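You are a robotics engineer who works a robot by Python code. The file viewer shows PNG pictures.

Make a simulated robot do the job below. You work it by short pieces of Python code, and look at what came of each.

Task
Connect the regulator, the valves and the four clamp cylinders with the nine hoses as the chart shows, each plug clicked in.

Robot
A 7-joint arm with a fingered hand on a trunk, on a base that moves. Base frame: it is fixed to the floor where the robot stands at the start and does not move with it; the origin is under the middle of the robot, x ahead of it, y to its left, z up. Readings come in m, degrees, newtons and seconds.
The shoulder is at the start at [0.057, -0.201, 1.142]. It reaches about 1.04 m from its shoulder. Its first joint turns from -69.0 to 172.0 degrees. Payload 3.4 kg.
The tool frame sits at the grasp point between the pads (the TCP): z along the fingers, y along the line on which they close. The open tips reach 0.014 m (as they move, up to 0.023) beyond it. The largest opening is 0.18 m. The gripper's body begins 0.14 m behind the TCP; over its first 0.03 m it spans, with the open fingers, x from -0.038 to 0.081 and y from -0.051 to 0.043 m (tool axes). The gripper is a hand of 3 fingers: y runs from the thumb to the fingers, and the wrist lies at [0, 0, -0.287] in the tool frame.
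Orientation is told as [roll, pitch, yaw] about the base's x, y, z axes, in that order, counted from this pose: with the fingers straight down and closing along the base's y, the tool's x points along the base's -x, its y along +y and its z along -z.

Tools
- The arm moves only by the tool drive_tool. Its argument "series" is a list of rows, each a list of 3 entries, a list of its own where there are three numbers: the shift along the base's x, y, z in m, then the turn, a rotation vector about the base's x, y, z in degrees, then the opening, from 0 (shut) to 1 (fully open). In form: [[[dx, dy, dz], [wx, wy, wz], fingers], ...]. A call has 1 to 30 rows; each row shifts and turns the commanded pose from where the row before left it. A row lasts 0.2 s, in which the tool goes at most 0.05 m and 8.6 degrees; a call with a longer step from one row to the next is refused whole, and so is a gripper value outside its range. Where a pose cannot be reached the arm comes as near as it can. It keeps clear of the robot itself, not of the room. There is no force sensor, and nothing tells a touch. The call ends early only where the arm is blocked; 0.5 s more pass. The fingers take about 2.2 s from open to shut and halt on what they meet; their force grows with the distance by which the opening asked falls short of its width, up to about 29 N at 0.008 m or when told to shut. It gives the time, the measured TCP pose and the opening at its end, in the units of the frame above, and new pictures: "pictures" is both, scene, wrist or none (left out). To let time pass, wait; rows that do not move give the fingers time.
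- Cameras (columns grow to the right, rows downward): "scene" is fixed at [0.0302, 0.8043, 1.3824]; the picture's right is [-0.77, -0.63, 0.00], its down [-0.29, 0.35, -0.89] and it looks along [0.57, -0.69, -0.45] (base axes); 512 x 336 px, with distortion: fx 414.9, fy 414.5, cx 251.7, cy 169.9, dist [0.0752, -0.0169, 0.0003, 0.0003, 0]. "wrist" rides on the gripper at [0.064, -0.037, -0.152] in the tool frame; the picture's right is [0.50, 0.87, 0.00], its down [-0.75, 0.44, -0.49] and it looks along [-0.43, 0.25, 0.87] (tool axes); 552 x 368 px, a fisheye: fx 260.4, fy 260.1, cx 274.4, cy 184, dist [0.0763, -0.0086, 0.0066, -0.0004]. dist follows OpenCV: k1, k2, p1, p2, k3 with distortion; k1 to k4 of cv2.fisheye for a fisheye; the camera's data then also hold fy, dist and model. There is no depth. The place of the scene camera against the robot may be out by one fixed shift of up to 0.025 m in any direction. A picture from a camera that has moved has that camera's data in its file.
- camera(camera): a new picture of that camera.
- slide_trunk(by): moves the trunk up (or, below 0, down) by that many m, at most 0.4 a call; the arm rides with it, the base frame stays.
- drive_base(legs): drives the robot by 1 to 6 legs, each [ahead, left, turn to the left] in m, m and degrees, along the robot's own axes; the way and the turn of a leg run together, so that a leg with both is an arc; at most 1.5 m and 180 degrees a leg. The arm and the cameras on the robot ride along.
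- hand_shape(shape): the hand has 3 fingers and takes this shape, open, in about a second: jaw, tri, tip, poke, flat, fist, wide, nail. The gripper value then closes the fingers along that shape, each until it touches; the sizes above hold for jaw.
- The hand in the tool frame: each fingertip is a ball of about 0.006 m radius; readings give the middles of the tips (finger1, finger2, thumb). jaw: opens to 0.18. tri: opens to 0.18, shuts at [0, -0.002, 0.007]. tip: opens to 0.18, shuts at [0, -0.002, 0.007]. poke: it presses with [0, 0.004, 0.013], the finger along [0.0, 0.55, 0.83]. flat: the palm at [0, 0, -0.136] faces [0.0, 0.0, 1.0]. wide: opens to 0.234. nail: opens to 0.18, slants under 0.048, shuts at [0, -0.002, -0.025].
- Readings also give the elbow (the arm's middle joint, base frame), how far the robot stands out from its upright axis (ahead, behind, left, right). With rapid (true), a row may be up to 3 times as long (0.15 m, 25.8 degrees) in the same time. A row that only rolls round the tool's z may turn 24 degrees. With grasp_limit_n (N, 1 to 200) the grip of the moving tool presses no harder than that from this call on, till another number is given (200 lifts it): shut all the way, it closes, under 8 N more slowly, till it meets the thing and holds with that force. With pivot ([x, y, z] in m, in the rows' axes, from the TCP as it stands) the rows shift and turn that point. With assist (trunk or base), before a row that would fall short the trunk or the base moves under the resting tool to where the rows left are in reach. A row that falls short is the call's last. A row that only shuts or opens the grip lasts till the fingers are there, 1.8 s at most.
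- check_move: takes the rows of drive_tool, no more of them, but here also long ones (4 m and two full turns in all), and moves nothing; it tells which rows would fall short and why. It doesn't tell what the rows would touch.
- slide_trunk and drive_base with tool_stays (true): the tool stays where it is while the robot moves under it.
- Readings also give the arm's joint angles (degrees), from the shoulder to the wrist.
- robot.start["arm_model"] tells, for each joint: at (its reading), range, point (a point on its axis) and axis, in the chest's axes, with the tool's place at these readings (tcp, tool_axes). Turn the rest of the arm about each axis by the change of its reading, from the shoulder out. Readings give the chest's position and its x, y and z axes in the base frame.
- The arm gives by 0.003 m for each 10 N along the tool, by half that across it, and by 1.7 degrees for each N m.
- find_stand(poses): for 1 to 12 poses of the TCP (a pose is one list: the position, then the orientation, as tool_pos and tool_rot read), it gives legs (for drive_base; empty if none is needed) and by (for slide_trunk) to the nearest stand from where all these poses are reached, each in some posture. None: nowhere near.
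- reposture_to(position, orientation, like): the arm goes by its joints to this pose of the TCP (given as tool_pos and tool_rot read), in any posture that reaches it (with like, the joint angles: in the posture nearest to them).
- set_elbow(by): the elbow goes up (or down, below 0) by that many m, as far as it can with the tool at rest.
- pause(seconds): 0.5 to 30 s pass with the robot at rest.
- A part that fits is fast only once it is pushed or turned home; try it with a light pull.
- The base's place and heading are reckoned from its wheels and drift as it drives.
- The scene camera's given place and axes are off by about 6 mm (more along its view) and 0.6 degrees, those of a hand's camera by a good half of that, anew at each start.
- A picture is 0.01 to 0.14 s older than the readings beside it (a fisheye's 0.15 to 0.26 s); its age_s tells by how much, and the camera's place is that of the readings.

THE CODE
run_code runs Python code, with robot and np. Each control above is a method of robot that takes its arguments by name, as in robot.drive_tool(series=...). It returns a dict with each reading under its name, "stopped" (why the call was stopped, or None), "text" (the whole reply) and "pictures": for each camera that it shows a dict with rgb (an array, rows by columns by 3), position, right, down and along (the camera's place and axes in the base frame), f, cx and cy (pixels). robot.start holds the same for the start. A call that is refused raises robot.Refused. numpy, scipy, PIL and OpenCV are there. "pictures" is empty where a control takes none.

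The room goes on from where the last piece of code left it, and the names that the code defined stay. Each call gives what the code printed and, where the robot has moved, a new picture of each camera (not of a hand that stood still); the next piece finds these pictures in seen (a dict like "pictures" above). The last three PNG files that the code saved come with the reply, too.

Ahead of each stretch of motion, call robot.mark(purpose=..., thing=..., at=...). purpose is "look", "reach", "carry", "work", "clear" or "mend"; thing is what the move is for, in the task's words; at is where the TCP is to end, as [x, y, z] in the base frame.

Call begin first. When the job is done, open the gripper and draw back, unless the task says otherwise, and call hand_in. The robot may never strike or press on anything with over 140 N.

Request:
begin()

```text
The code runs in /workdir/runs/start0.
t: 0.0
tool_pos: [0.3297, 0.2642, 1.1924]
tool_rot: [0.0, 0.1, 0.0]
gripper_width: 0.18
shape: jaw
fingertips: [[0.0832, 0.0478, 0.0068], [-0.083, 0.0479, 0.0079], [-0.0003, -0.0956, 0.007]]
joint angles: [123.6, -17.1, -56.4, 84.6, 115.3, -115.1, 25.0]
elbow: [0.3709, -0.0643, 1.3191]
trunk travel left (down, up): [-0.25, 0.292]
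robot x, y, heading: [0.0005, 0.0002, 0.0]
stands out: [0.452, 0.256, 0.321, 0.275]
chest position: [0.0402, 0.0008, 1.1426]
chest axes: [[0.9919, 0.0, -0.1267], [0.0, 1.0, 0.0003], [0.1267, -0.0003, 0.9919]]
at 0 s; pictures: scene, wrist
```

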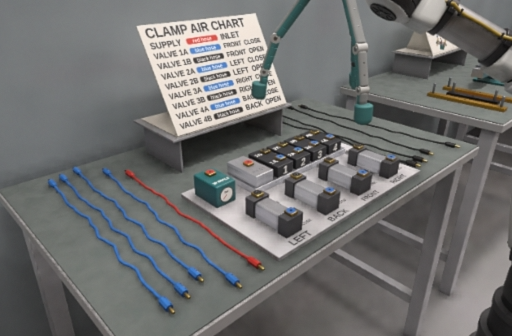

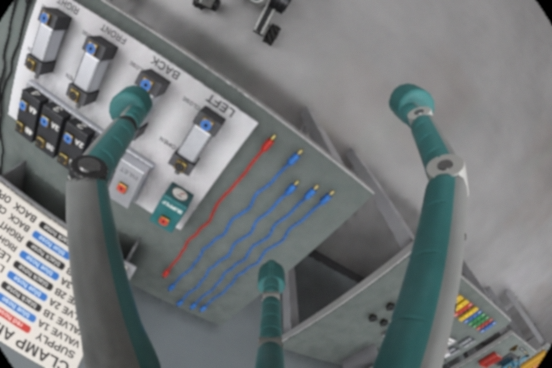

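```python
import numpy as np, cv2, os
from PIL import Image
print(robot.start.keys())
for k,v in robot.start.items():
    if k not in('pictures','text'): print(k,v)
for k,p in robot.start['pictures'].items():
    print(k,{a:b for a,b in p.items() if a!='rgb'})
s=robot.start['pictures']['scene']['rgb']; w=robot.start['pictures']['wrist']['rgb']
def up(img,box,k,name):
    x0,y0,x1,y1=box
    c=img[y0:y1,x0:x1]
    c=cv2.resize(c,None,fx=k,fy=k,interpolation=cv2.INTER_CUBIC)
    Image.fromarray(c).save(name)
up(s,(120,0,310,150),6,'a.png')
up(s,(170,100,470,270),5,'b.png')
up(w,(0,0,350,330),3.5,'c.png')
print(os.getcwd())
```

```text
dict_keys(['stopped', 'text', 't', 'tool_pos', 'tool_rot', 'gripper_width', 'shape', 'fingertips', 'joint angles', 'elbow', 'trunk travel left (down, up)', 'robot x, y, heading', 'stands out', 'chest position', 'chest axes', 'pictures', 'arm_model'])
stopped None
t 0.0
tool_pos [0.3297, 0.2642, 1.1924]
tool_rot [0.0, 0.1, 0.0]
gripper_width 0.18
shape jaw
fingertips [[0.0832, 0.0478, 0.0068], [-0.083, 0.0479, 0.0079], [-0.0003, -0.0956, 0.007]]
joint angles [123.6, -17.1, -56.4, 84.6, 115.3, -115.1, 25.0]
elbow [0.3709, -0.0643, 1.3191]
trunk travel left (down, up) [-0.25, 0.292]
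robot x, y, heading [0.0005, 0.0002, 0.0]
stands out [0.452, 0.256, 0.321, 0.275]
chest position [0.0402, 0.0008, 1.1426]
chest axes [[0.9919, 0.0, -0.1267], [0.0, 1.0, 0.0003], [0.1267, -0.0003, 0.9919]]
arm_model {'at': [123.6, -17.12, -56.43, 84.58, 115.26, -115.13, 24.95], 'range': [[-66.0, 170.0], [-23.0, 147.0], [-147.0, 147.0], [2.0, 144.0], [-164.0, 164.0], [-115.0, 115.0], [-172.0, 172.0]], 'point': [[0.0163, -0.1257, 0.0003], [0.0163, -0.2006, 0.0003], [0.108, -0.1666, 0.0616], [0.3055, -0.0617, 0.2151], [0.2832, 0.0386, 0.2734], [0.238, 0.2649, 0.3709], [0.245, 0.2648, 0.3163]], 'axis': [[0.0, -1.0, 0.0003], [0.556, -0.0003, -0.8312], [0.7943, 0.2946, 0.5313], [-0.328, -0.5281, 0.7832], [-0.434, 0.8207, 0.3716], [0.8988, 0.4225, 0.1166], [0.1288, -0.0003, -0.9917]], 'slides': [False, False, False, False, False, False, False], 'tcp': [0.2749, 0.2648, 0.086], 'tool_axes': [[-0.9917, -0.0007, -0.1288], [-0.0007, 1.0, -0.0004], [0.1288, -0.0003, -0.9917]]}
scene {'position': array([0.0302, 0.8043, 1.3824]), 'right': array([-0.7728, -0.6347,  0.    ]), 'down': array([-0.2877,  0.3502, -0.8914]), 'along': array([ 0.5658, -0.6888, -0.4532]), 'f': 414.9, 'cx': 251.7, 'cy': 169.9, 'fy': 414.5, 'dist': array([ 0.0752, -0.0169,  0.0003,  0.0003,  0.    ]), 'model': 'radial', 'age_s': 0.11}
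wrist {'position': array([0.2645, 0.2281, 1.3465]), 'right': array([-0.5005,  0.8657,  0.0013]), 'down': array([0.7547, 0.4356, 0.4906]), 'along': array([ 0.4242,  0.2466, -0.8714]), 'f': 260.4, 'cx': 274.4, 'cy': 184.0, 'fy': 260.1, 'dist': array([ 0.0763, -0.0086,  0.0066, -0.0004]), 'model': 'fisheye', 'age_s': 0.205}
/workdir/runs/start0
at 0 s; pictures: a.png, b.png, c.png
```

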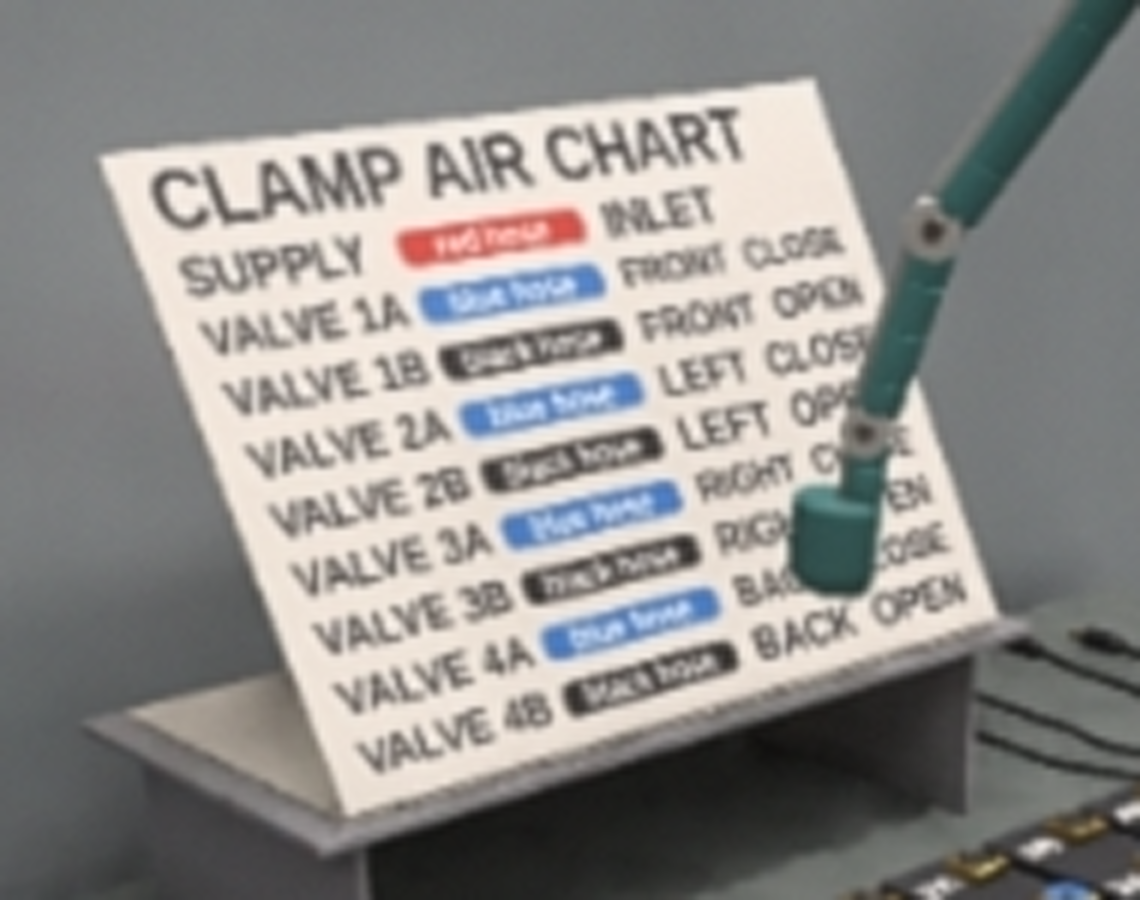

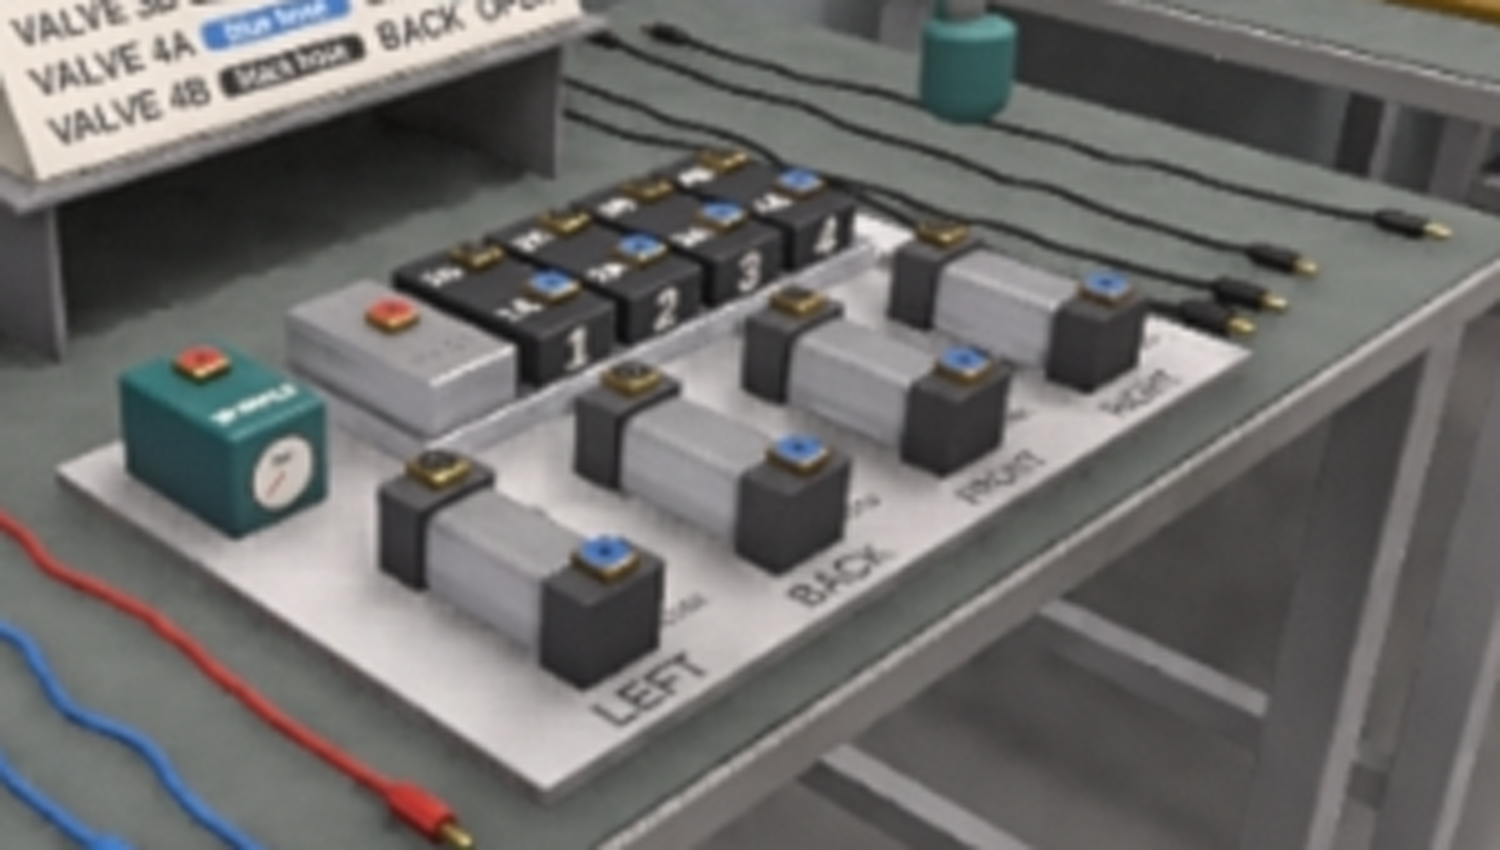

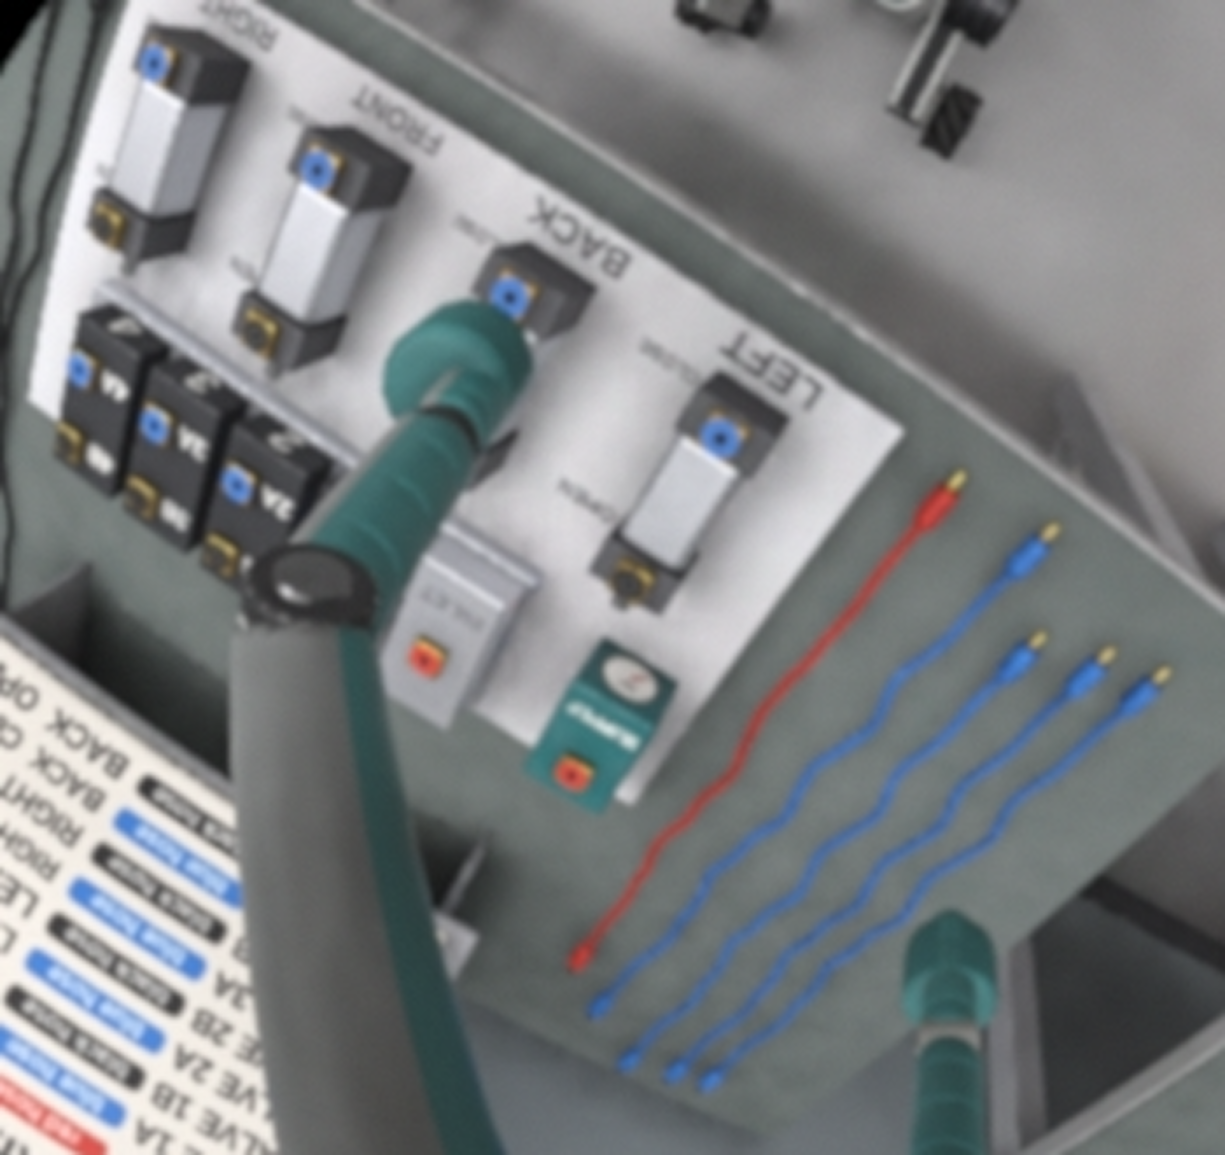

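```python
lib = r'''
import numpy as np, cv2
from PIL import Image
from scipy.spatial.transform import Rotation as Rot
def camR(p): 
    R=np.array([p['right'],p['down'],p['along']],float)
    U,_,Vt=np.linalg.svd(R); return U@Vt
def camK(p): return np.array([[p['f'],0,p['cx']],[0,p['fy'],p['cy']],[0,0,1.]])
def proj(p,X):
    X=np.atleast_2d(np.array(X,float)); Xc=(X-p['position'])@camR(p).T
    d=np.array(p['dist'],float)
    if p['model']=='fisheye':
        r=np.hypot(Xc[:,0],Xc[:,1]); th=np.arctan2(r,Xc[:,2])
        td=th*(1+d[0]*th**2+d[1]*th**4+d[2]*th**6+d[3]*th**8)
        s=td/np.maximum(r,1e-12)
        return np.c_[p['f']*Xc[:,0]*s+p['cx'],p['fy']*Xc[:,1]*s+p['cy']]
    x=Xc[:,0]/Xc[:,2];y=Xc[:,1]/Xc[:,2];r2=x*x+y*y
    k=1+d[0]*r2+d[1]*r2**2+d[4]*r2**3
    xd=x*k+2*d[2]*x*y+d[3]*(r2+2*x*x); yd=y*k+d[2]*(r2+2*y*y)+2*d[3]*x*y
    return np.c_[p['f']*xd+p['cx'],p['fy']*yd+p['cy']]
def ray(p,uv):
    uv=np.atleast_2d(np.array(uv,float)); d=np.array(p['dist'],float)
    if p['model']=='fisheye':
        x=(uv[:,0]-p['cx'])/p['f'];y=(uv[:,1]-p['cy'])/p['fy'];td=np.hypot(x,y);th=td.copy()
        for i in range(20):
            f=th*(1+d[0]*th**2+d[1]*th**4+d[2]*th**6+d[3]*th**8)-td
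            g=1+3*d[0]*th**2+5*d[1]*th**4+7*d[2]*th**6+9*d[3]*th**8
            th-=f/g
        s=np.sin(th)/np.maximum(td,1e-12); v=np.c_[x*s,y*s,np.cos(th)]
    else:
        n=cv2.undistortPoints(uv.reshape(-1,1,2),camK(p),d).reshape(-1,2)
        v=np.c_[n,np.ones(len(n))]; v/=np.linalg.norm(v,axis=1)[:,None]
    return v@camR(p)
def onz(p,uv,z):
    v=ray(p,uv); t=(z-p['position'][2])/v[:,2]; return p['position']+v*t[:,None]
def tri(obs):
    A=np.zeros((3,3));b=np.zeros(3)
    for p,uv in obs:
        v=ray(p,uv)[0];M=np.eye(3)-np.outer(v,v);A+=M;b+=M@p['position']
    X=np.linalg.solve(A,b)
    return X,[ (proj(p,X)[0]-uv).round(1) for p,uv in obs]
def up(img,box,k,name,grid=0,pts=None):
    x0,y0,x1,y1=[int(a) for a in box]
    M=np.array([[k,0,-x0*k+ (k-1)/2],[0,k,-y0*k+(k-1)/2]],float)
    c=cv2.warpAffine(img,M,(int((x1-x0)*k),int((y1-y0)*k)),flags=cv2.INTER_CUBIC)
    if grid:
        for x in range((x0//grid+1)*grid,x1,grid):
            X=int((x-x0)*k+(k-1)/2); cv2.line(c,(X,0),(X,8),(255,255,0),1); cv2.putText(c,str(x),(X-12,20),0,0.4,(255,255,0),1)
        for y in range((y0//grid+1)*grid,y1,grid):
            Y=int((y-y0)*k+(k-1)/2); cv2.line(c,(0,Y),(8,Y),(255,255,0),1); cv2.putText(c,str(y),(10,Y+4),0,0.4,(255,255,0),1)
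    if pts is not None:
        for u,v in np.atleast_2d(pts):
            if np.isfinite(u) and abs(u)<5000 and abs(v)<5000:
                cv2.drawMarker(c,(int(round((u-x0)*k+(k-1)/2)),int(round((v-y0)*k+(k-1)/2))),(0,255,0),cv2.MARKER_CROSS,7,1)
    if name: Image.fromarray(c).save(name)
    return c
R0=np.diag([-1.,1,-1])
def rpy2R(r): return Rot.from_euler('xyz',r,degrees=True).as_matrix()@R0
def R2rpy(R): return Rot.from_matrix(R@R0.T).as_euler('xyz',degrees=True)
'''
open('lib.py','w').write(lib); exec(lib)
S0=robot.start['pictures']['scene'];W0=robot.start['pictures']['wrist']
def bs(x,y): return (170+(x-2)/5,100+(y-2)/5)
def cw(x,y): return ((x-1.25)/3.5,(y-1.25)/3.5)
pr={'SUP':(bs(202,357),cw(573,776)),'INL':(bs(391,310),cw(425,660)),
'LC':(bs(605,549),cw(720,438)),'LO':(bs(437,461),cw(630,585)),'BC':(bs(798,447),cw(509,297)),
'FC':(bs(961,357),cw(316,171)),'FO':(bs(797,296),cw(258,337)),'RC':(bs(1106,283),cw(153,63)),'RO':(bs(942,230),cw(105,225)),
'2A':(bs(641,244),cw(236,486)),'3A':(bs(722,211),cw(153,425)),'4A':(bs(800,178),cw(79,370)),
'redtip':(bs(468,843),cw(960,473)),'corner':(bs(545,790),cw(903,430)),'corner2':(bs(57,468),cw(630,803))}
for k,(a,b) in pr.items():
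    X,e=tri([(S0,a),(W0,b)]);print(k,X.round(4),e)
up(s,(30,150,290,330),5,'a.png',grid=10)
up(s,(270,85,480,180),7,'b.png',grid=10)
```

```text
SUP [0.6631 0.1883 0.9321] [array([0.4, 0.4]), array([-0.1,  0.6])]
INL [0.6386 0.0782 0.9238] [array([0.3, 0.2]), array([-0.1,  0.4])]
LC [0.4314 0.188  0.9186] [array([0.2, 0.1]), array([-0. ,  0.3])]
LO [0.53   0.1764 0.9192] [array([0.2, 0.2]), array([-0. ,  0.3])]
BC [0.4141 0.0624 0.9188] [array([-0.2, -0.1]), array([ 0. , -0.3])]
FC [ 0.397  -0.0614  0.9212] [array([-0.6, -0.1]), array([-0. , -0.7])]
FO [ 0.4936 -0.0717  0.9216] [array([-0.7, -0.2]), array([ 0.1, -0.9])]
RC [ 0.3792 -0.187   0.9205] [array([-1.1, -0. ]), array([-0.1, -1.4])]
RO [ 0.4756 -0.1973  0.9209] [array([-0.7, -0.1]), array([-0. , -0.9])]
2A [ 0.5843 -0.0648  0.9276] [array([-0.2, -0.1]), array([ 0. , -0.4])]
3A [ 0.5755 -0.1326  0.9267] [array([-0.2, -0.1]), array([ 0. , -0.3])]
4A [ 0.5628 -0.1937  0.9309] [array([-0.5, -0.2]), array([ 0.1, -0.8])]
redtip [0.4074 0.3103 0.8567] [array([0.1, 0.1]), array([-0. ,  0.1])]
corner [0.4003 0.2702 0.8605] [array([0.2, 0.1]), array([-0. ,  0.2])]
corner2 [0.7298 0.2263 0.8635] [array([0.5, 0.5]), array([-0.1,  0.7])]
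at 0 s; pictures: a.png, b.png
```

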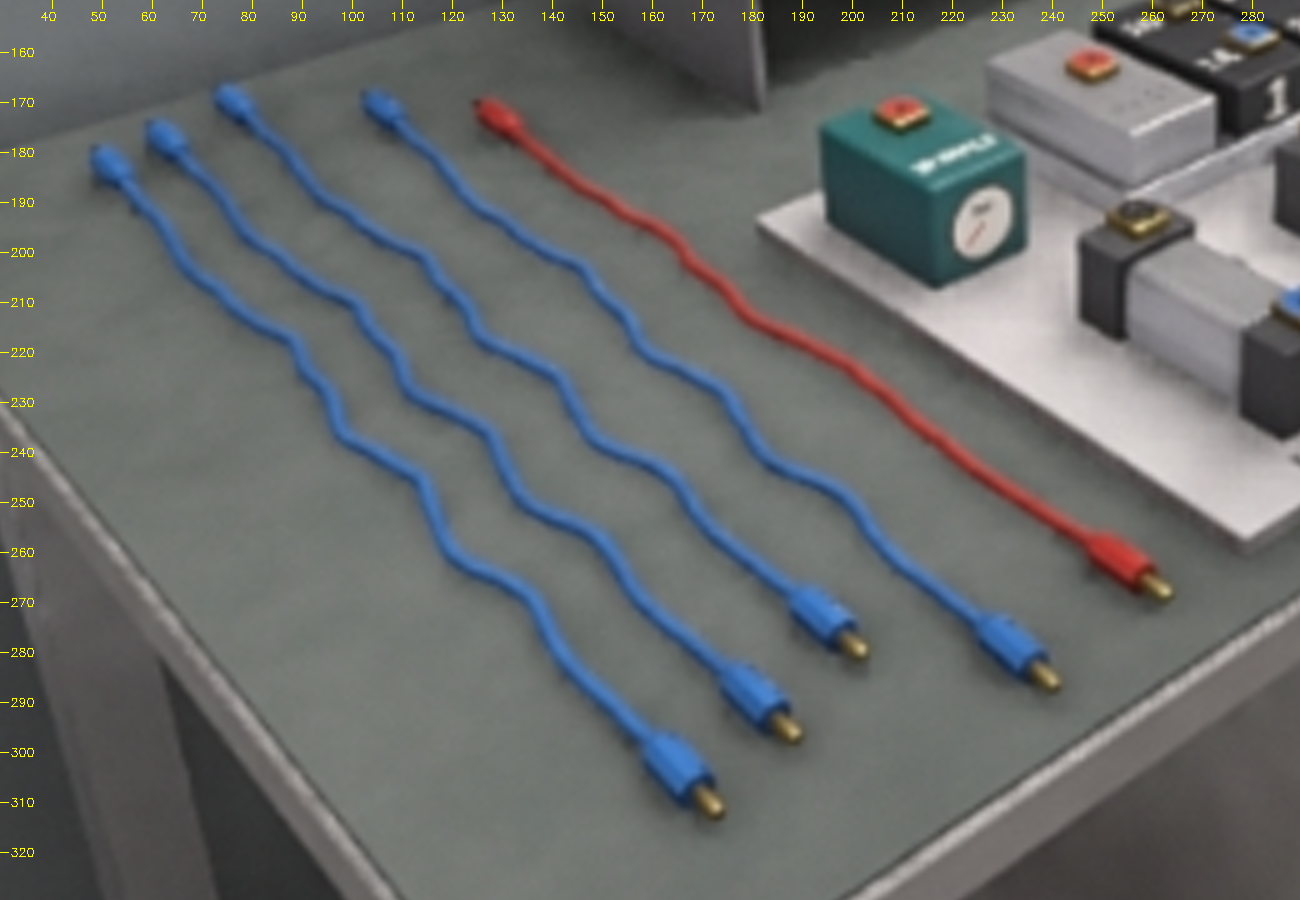

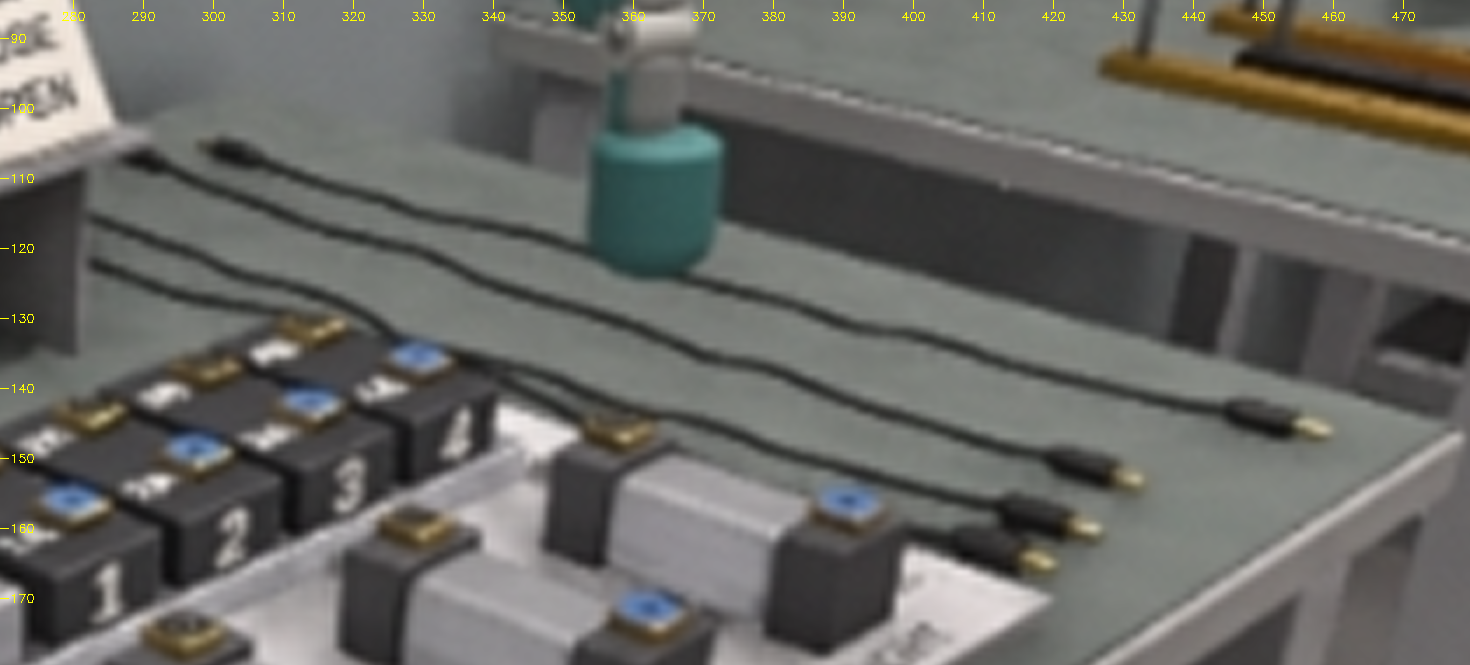

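```python
def ortho(p,z,xr,yr,res=0.001,name=None,grid=0.05):
    # image: up = +x, left=+y
    xs=np.arange(xr[1],xr[0],-res); ys=np.arange(yr[1],yr[0],-res)
    Y,X=np.meshgrid(ys,xs)
    P=np.c_[X.ravel(),Y.ravel(),np.full(X.size,z)]
    uv=proj(p,P).astype(np.float32)
    im=cv2.remap(p['rgb'],uv[:,0].reshape(X.shape),uv[:,1].reshape(X.shape),cv2.INTER_CUBIC)
    if grid:
        for x in np.arange(np.ceil(xr[0]/grid)*grid,xr[1],grid):
            r=int(round((xr[1]-x)/res)); cv2.line(im,(0,r),(10,r),(255,255,0),1); cv2.putText(im,'%.3f'%x,(12,r+4),0,0.4,(255,255,0),1)
        for y in np.arange(np.ceil(yr[0]/grid)*grid,yr[1],grid):
            c=int(round((yr[1]-y)/res)); cv2.line(im,(c,0),(c,10),(255,255,0),1); cv2.putText(im,'%.3f'%y,(c-18,22),0,0.4,(255,255,0),1)
    if name: Image.fromarray(im).save(name)
    return im
ortho(S0,0.857,(0.2,1.1),(-0.7,0.7),0.001,'a.png')
ortho(W0,0.857,(0.2,1.1),(-0.7,0.7),0.001,'b.png')
def a5(x,y): return (30+(x-2)/5,150+(y-2)/5)
for n,pts in {'red':[(1170,594),(1147,576),(1092,543),(518,128),(482,107)],'b1':[(1058,688),(1037,664),(985,622),(400,118),(370,97)]}.items():
    P=onz(S0,[a5(*q) for q in pts],0.857);print(n,P.round(4),np.linalg.norm(np.diff(P,axis=0),axis=1).round(4))
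```

```text
red [[0.4065 0.3106 0.857 ]
 [0.4197 0.308  0.857 ]
 [0.4486 0.3064 0.857 ]
 [0.9142 0.2341 0.857 ]
 [0.9502 0.2313 0.857 ]] [0.0134 0.0289 0.4712 0.0361]
b1 [[0.4066 0.3756 0.857 ]
 [0.4205 0.3712 0.857 ]
 [0.4503 0.3666 0.857 ]
 [0.9732 0.2672 0.857 ]
 [1.008  0.2629 0.857 ]] [0.0146 0.0301 0.5323 0.0351]
at 0 s; pictures: a.png, b.png
```

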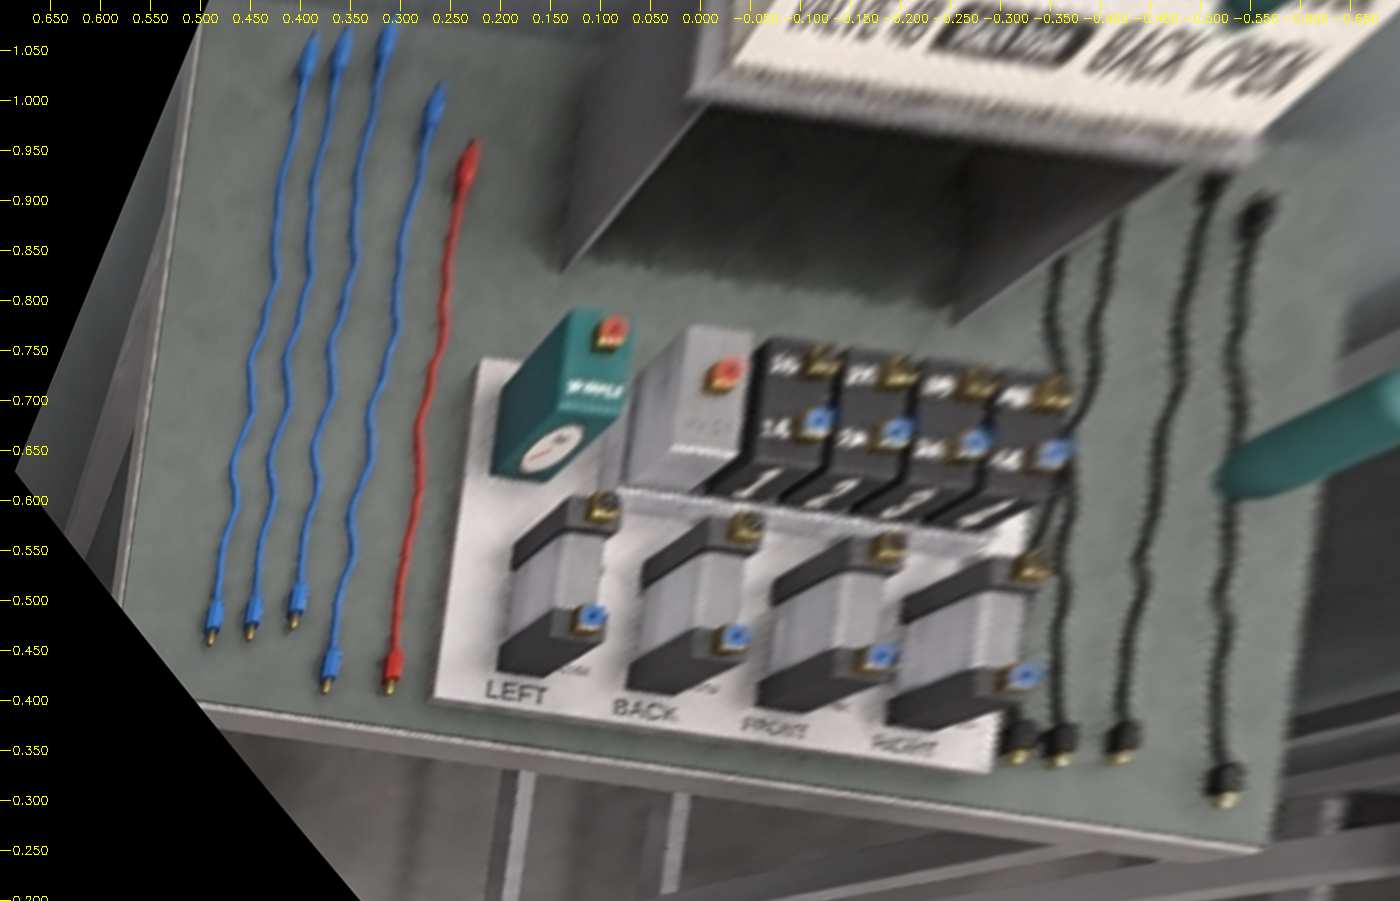

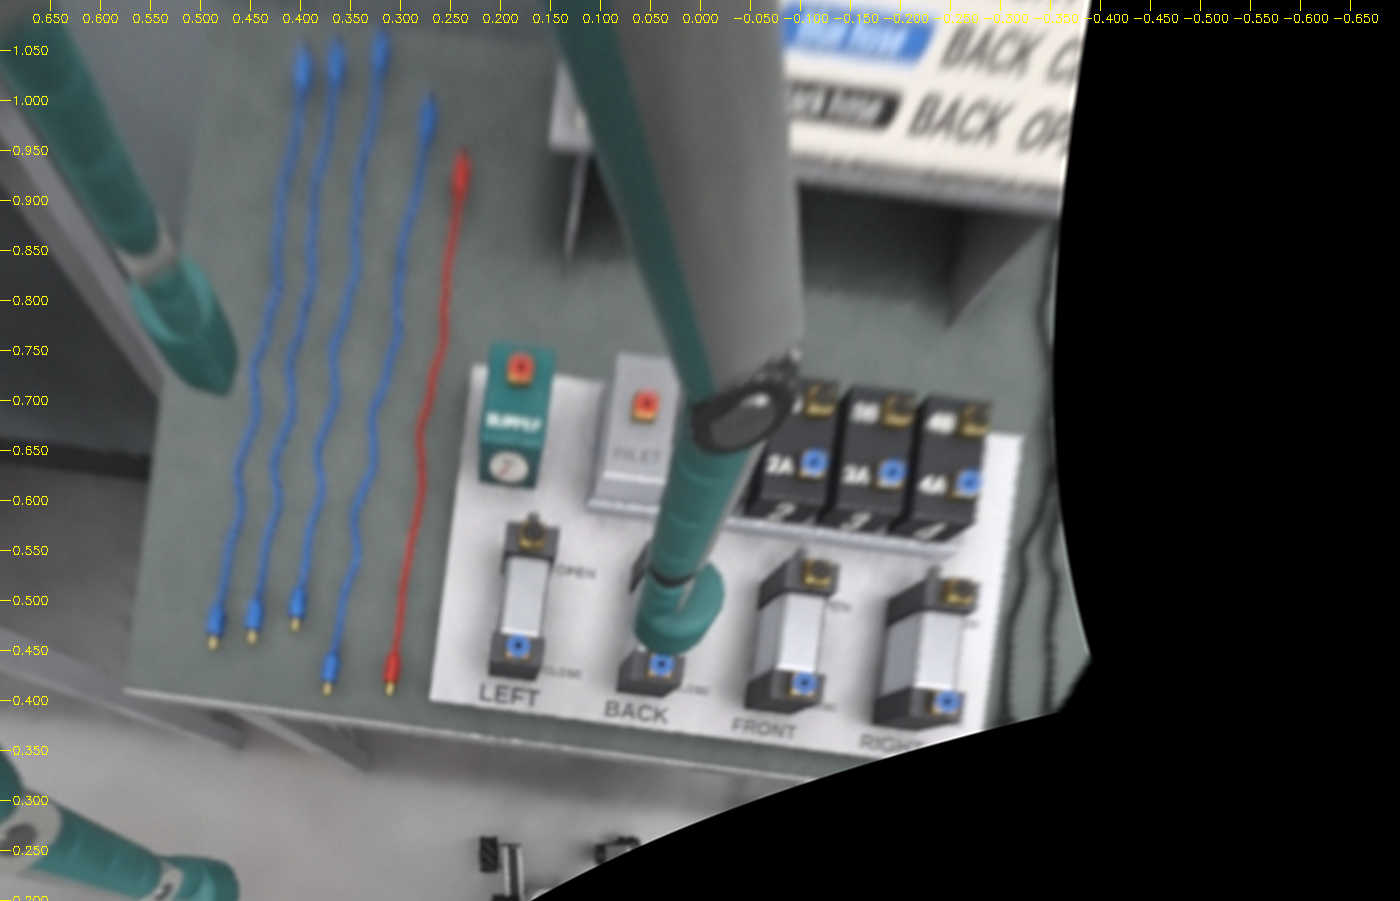

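```python
st=robot.start
R=rpy2R(st['tool_rot']);T=np.array(st['tool_pos'])
tips=T+np.array(st['fingertips'])@R.T
print(tips)
print(proj(W0,tips),proj(S0,tips))
up(s,(230,0,512,140),5,'a.png',grid=10,pts=proj(S0,tips))
up(w,(0,0,552,368),2.5,'b.png',grid=20,pts=proj(W0,tips))
print(st['text'])
```

```text
[[0.24648826 0.312      1.18574522]
 [0.41268609 0.3121     1.18435515]
 [0.32998778 0.1686     1.18539949]]
[[400.39037264  97.59186888]
 [272.5180053  261.82239155]
 [144.44565189  98.6918464 ]] [[361.88875224 124.97306237]
 [262.55331586 101.75583828]
 [354.76135033  90.06629962]]
t: 0.0
tool_pos: [0.3297, 0.2642, 1.1924]
tool_rot: [0.0, 0.1, 0.0]
gripper_width: 0.18
shape: jaw
fingertips: [[0.0832, 0.0478, 0.0068], [-0.083, 0.0479, 0.0079], [-0.0003, -0.0956, 0.007]]
joint angles: [123.6, -17.1, -56.4, 84.6, 115.3, -115.1, 25.0]
elbow: [0.3709, -0.0643, 1.3191]
trunk travel left (down, up): [-0.25, 0.292]
robot x, y, heading: [0.0005, 0.0002, 0.0]
stands out: [0.452, 0.256, 0.321, 0.275]
chest position: [0.0402, 0.0008, 1.1426]
chest axes: [[0.9919, 0.0, -0.1267], [0.0, 1.0, 0.0003], [0.1267, -0.0003, 0.9919]]
at 0 s; pictures: a.png, b.png
```

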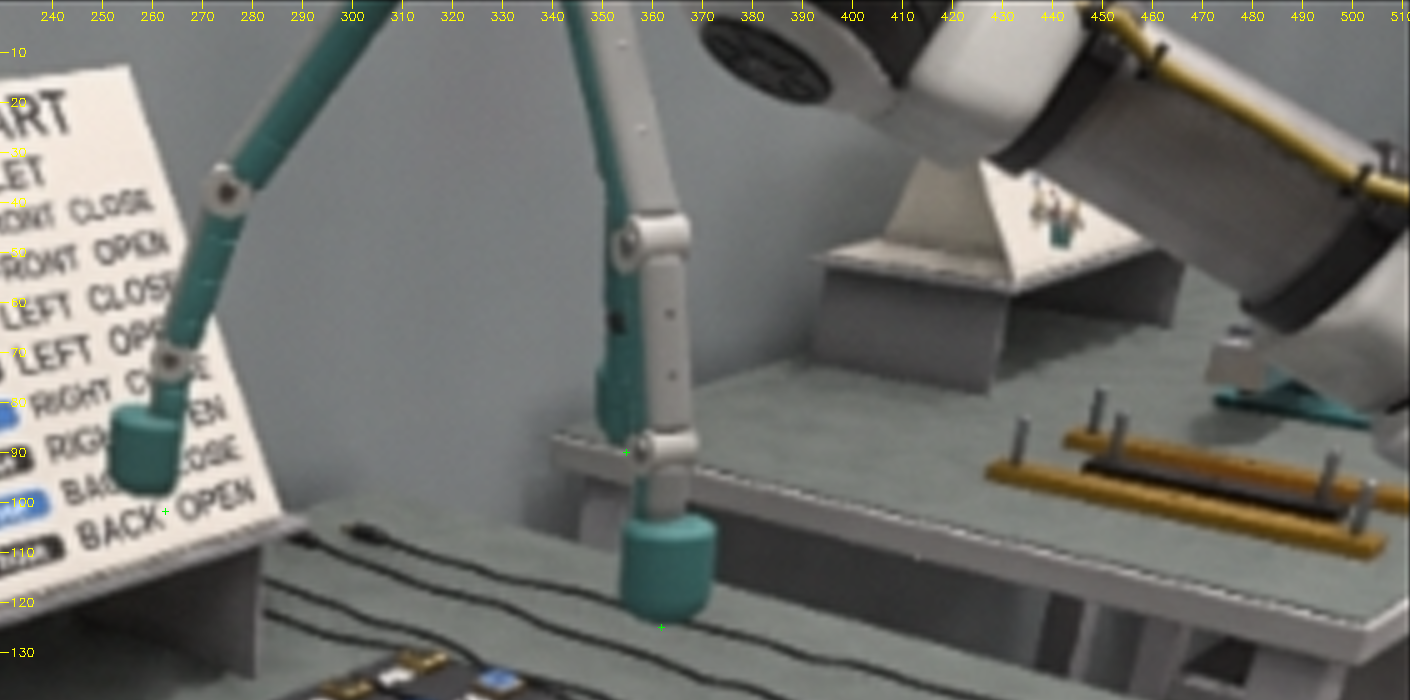

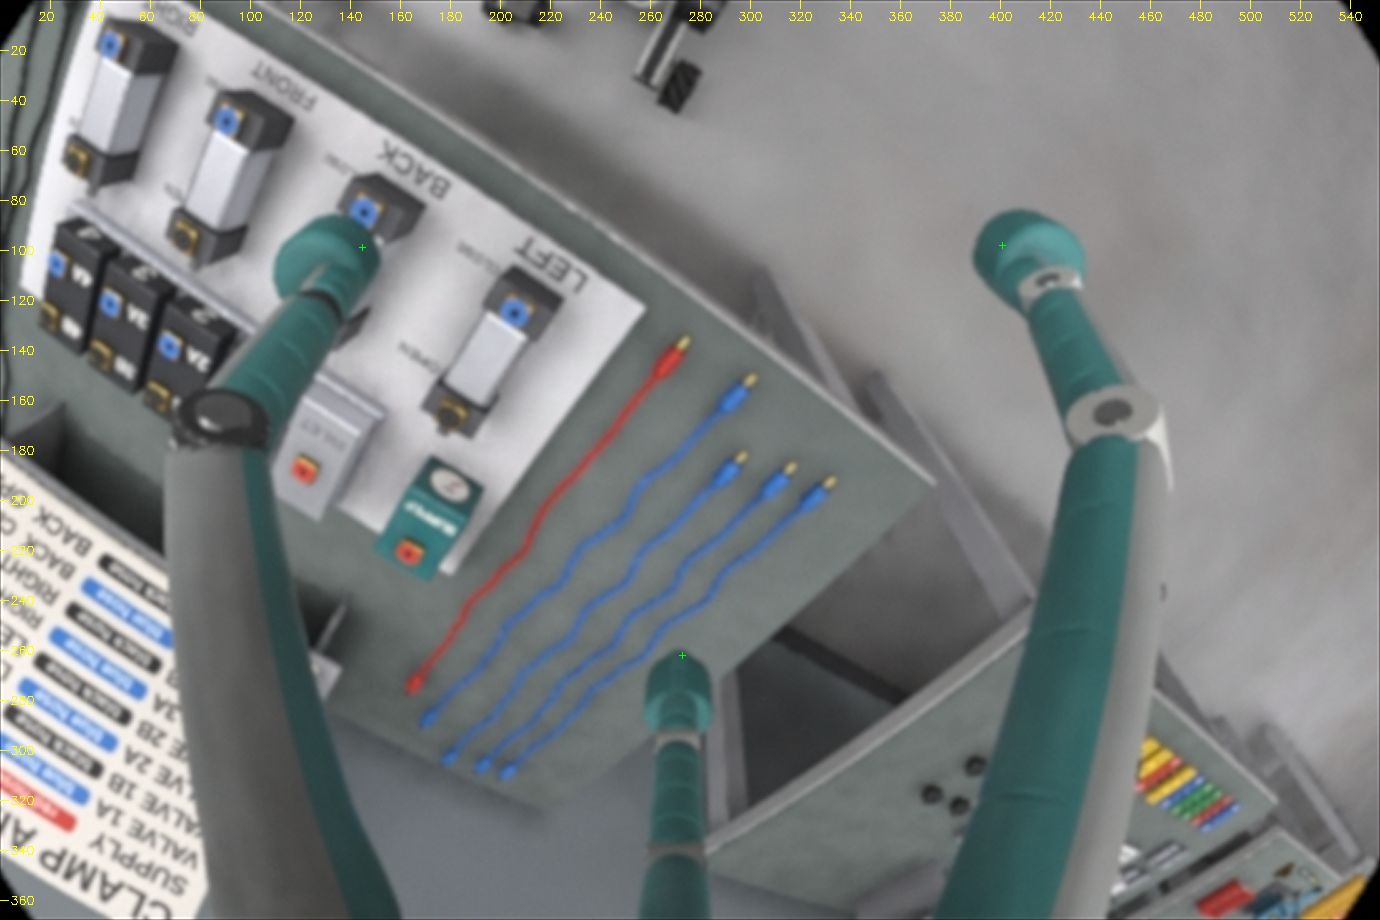

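```python
import time
lib2=r'''
from scipy.optimize import least_squares
AM=robot.start['arm_model']
JP=np.array(AM['point']);JA=np.array(AM['axis']);JA/=np.linalg.norm(JA,axis=1)[:,None];Q0=np.array(AM['at']);JR=np.array(AM['range'])
def _orth(M):
    U,_,Vt=np.linalg.svd(np.array(M,float));return U@Vt
TR0=_orth(np.array(AM['tool_axes']).T);TP0=np.array(AM['tcp'])
def fk(q,chest):
    cp,cR=chest
    R=np.eye(3);t=np.zeros(3);pts=[]
    for i in range(7):
        pts.append(R@JP[i]+t)
        Ri=Rot.from_rotvec(JA[i]*np.radians(q[i]-Q0[i])).as_matrix()
        t=t+R@(JP[i]-Ri@JP[i]);R=R@Ri
    return cp+cR@(R@TP0+t), cR@R@TR0, cp+np.array(pts)@cR.T
def chest_of(r): return np.array(r['chest position']),_orth(np.array(r['chest axes']).T)
def ik(P,Rt,chest,q0,wq=0.0005):
    def f(q):
        p,R,_=fk(q,chest)
        return np.r_[(p-P)*100,Rot.from_matrix(R@Rt.T).as_rotvec()*30,(q-q0)*wq]
    r=least_squares(f,np.clip(q0,JR[:,0]+.01,JR[:,1]-.01),bounds=(JR[:,0],JR[:,1]))
    return r.x,np.linalg.norm(r.fun[:3])*10,np.degrees(np.linalg.norm(r.fun[3:6])/30)
FAZ={'f1':30.,'f2':150.,'th':-90.}
def gripR(azd,tilt,top):
    # plug stem points along azimuth azd on the table; the tool z leans by tilt toward the stem; finger top is uppermost
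    a=np.radians(azd);t=np.radians(tilt);d=np.array([np.cos(a),np.sin(a),0]);k=np.array([0,0,1.])
    z=np.sin(t)*d-np.cos(t)*k; u=np.cos(t)*d+np.sin(t)*k; v=np.cross(z,u)
    f=np.radians(FAZ[top]); 
    x=np.cos(f)*u-np.sin(f)*v; y=np.sin(f)*u+np.cos(f)*v
    return np.c_[x,y,z]
'''
open('lib2.py','w').write(lib2); exec(lib2)
ch=chest_of(st);p,R,pts=fk(Q0,ch);print(p,R2rpy(R));print(pts.round(3))
for top in FAZ:
    for nm,P,az in [('rednear',[0.44,0.307,0.86],174),('redfar',[0.925,0.233,0.86],-6),('b4far',[1.03,0.39,0.86],-8),('k4near',[0.33,-0.52,0.86],180),('k4far',[0.87,-0.55,0.86],-8)]:
        R=gripR(az,45,top)
        r=robot.find_stand(poses=[list(P)+list(R2rpy(R).round(1))])
        print(top,nm,R2rpy(R).round(1),r['text'].replace('\n',' | ')[:200])
```

```text
[0.3237861  0.26557952 1.19315475] [-0.00034247 -0.12080583  0.04029033]
[[ 0.056 -0.125  1.141]
 [ 0.056 -0.2    1.141]
 [ 0.155 -0.166  1.19 ]
 [ 0.37  -0.061  1.317]
 [ 0.356  0.039  1.378]
 [ 0.323  0.266  1.48 ]
 [ 0.323  0.266  1.425]]
f1 rednear [26.6 37.8 33.2] legs: [[0.15, 0.075, 0.0]] | by: 0.0
f1 redfar [  26.6   37.8 -146.8] legs: [[0.15, 0.15, 0.0]] | by: 0.0
f1 b4far [  26.6   37.8 -148.8] legs: [[0.225, 0.225, 0.0], [0.0, 0.0, 15.0]] | by: -0.1
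f1 k4near [26.6 37.8 39.2] legs: [] | by: 0.0
f1 k4far [  26.6   37.8 -148.8] legs: [[0.075, -0.075, 0.0]] | by: 0.0
f2 rednear [ 26.6 -37.8 134.8] legs: [[0.15, 0.075, 0.0]] | by: 0.0
f2 redfar [ 26.6 -37.8 -45.2] legs: [[0.15, 0.15, 0.0]] | by: 0.0
f2 b4far [ 26.6 -37.8 -47.2] legs: [[0.225, 0.225, 0.0], [0.0, 0.0, 15.0]] | by: -0.1
f2 k4near [ 26.6 -37.8 140.8] legs: [] | by: 0.0
f2 k4far [ 26.6 -37.8 -47.2] legs: [[0.075, -0.075, 0.0]] | by: 0.0
th rednear [-45.   0. -96.] legs: [[0.15, 0.075, 0.0]] | by: 0.0
th redfar [-45.   0.  84.] legs: [[0.15, 0.15, 0.0]] | by: 0.0
th b4far [-45.   0.  82.] legs: [[0.225, 0.225, 0.0], [0.0, 0.0, 15.0]] | by: -0.1
th k4near [-45.   0. -90.] legs: [] | by: 0.0
th k4far [-45.   0.  82.] legs: [[0.075, -0.075, 0.0]] | by: 0.0
at 0 s; pictures: scene, wrist
```

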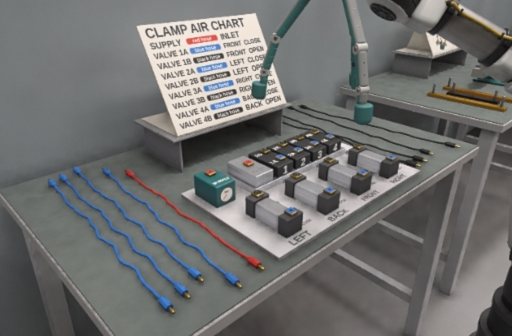

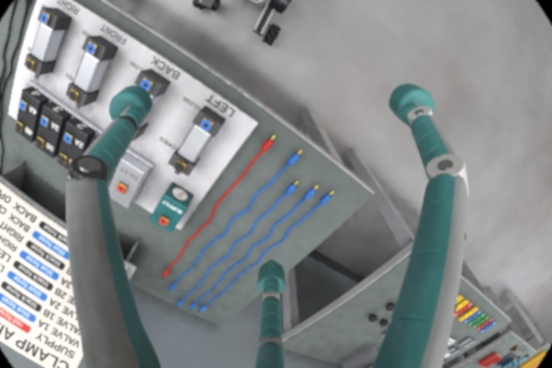

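```python
def avg(cam,n=6):
    ps=[robot.camera(camera=cam)['pictures'][cam] for i in range(n)]
    p=dict(ps[-1]);p['rgb']=np.clip(np.mean([q['rgb'].astype(float) for q in ps],0)+.5,0,255).astype(np.uint8);return p
S0=avg('scene',8);W0=avg('wrist',8)
print(S0['position'],W0['position'],robot.camera(camera='scene')['text'])
up(S0['rgb'],(0,0,512,336),3,'a.png',grid=20)
ortho(W0,0.04,(-0.2,1.3),(-0.8,1.4),0.002,'b.png',grid=0.1)
up(W0['rgb'],(160,0,552,368),3.5,'c.png',grid=20)
```

```text
[0.0302 0.8043 1.3824] [0.2645 0.2281 1.3465] taken
at 0 s; pictures: a.png, b.png, c.png
```

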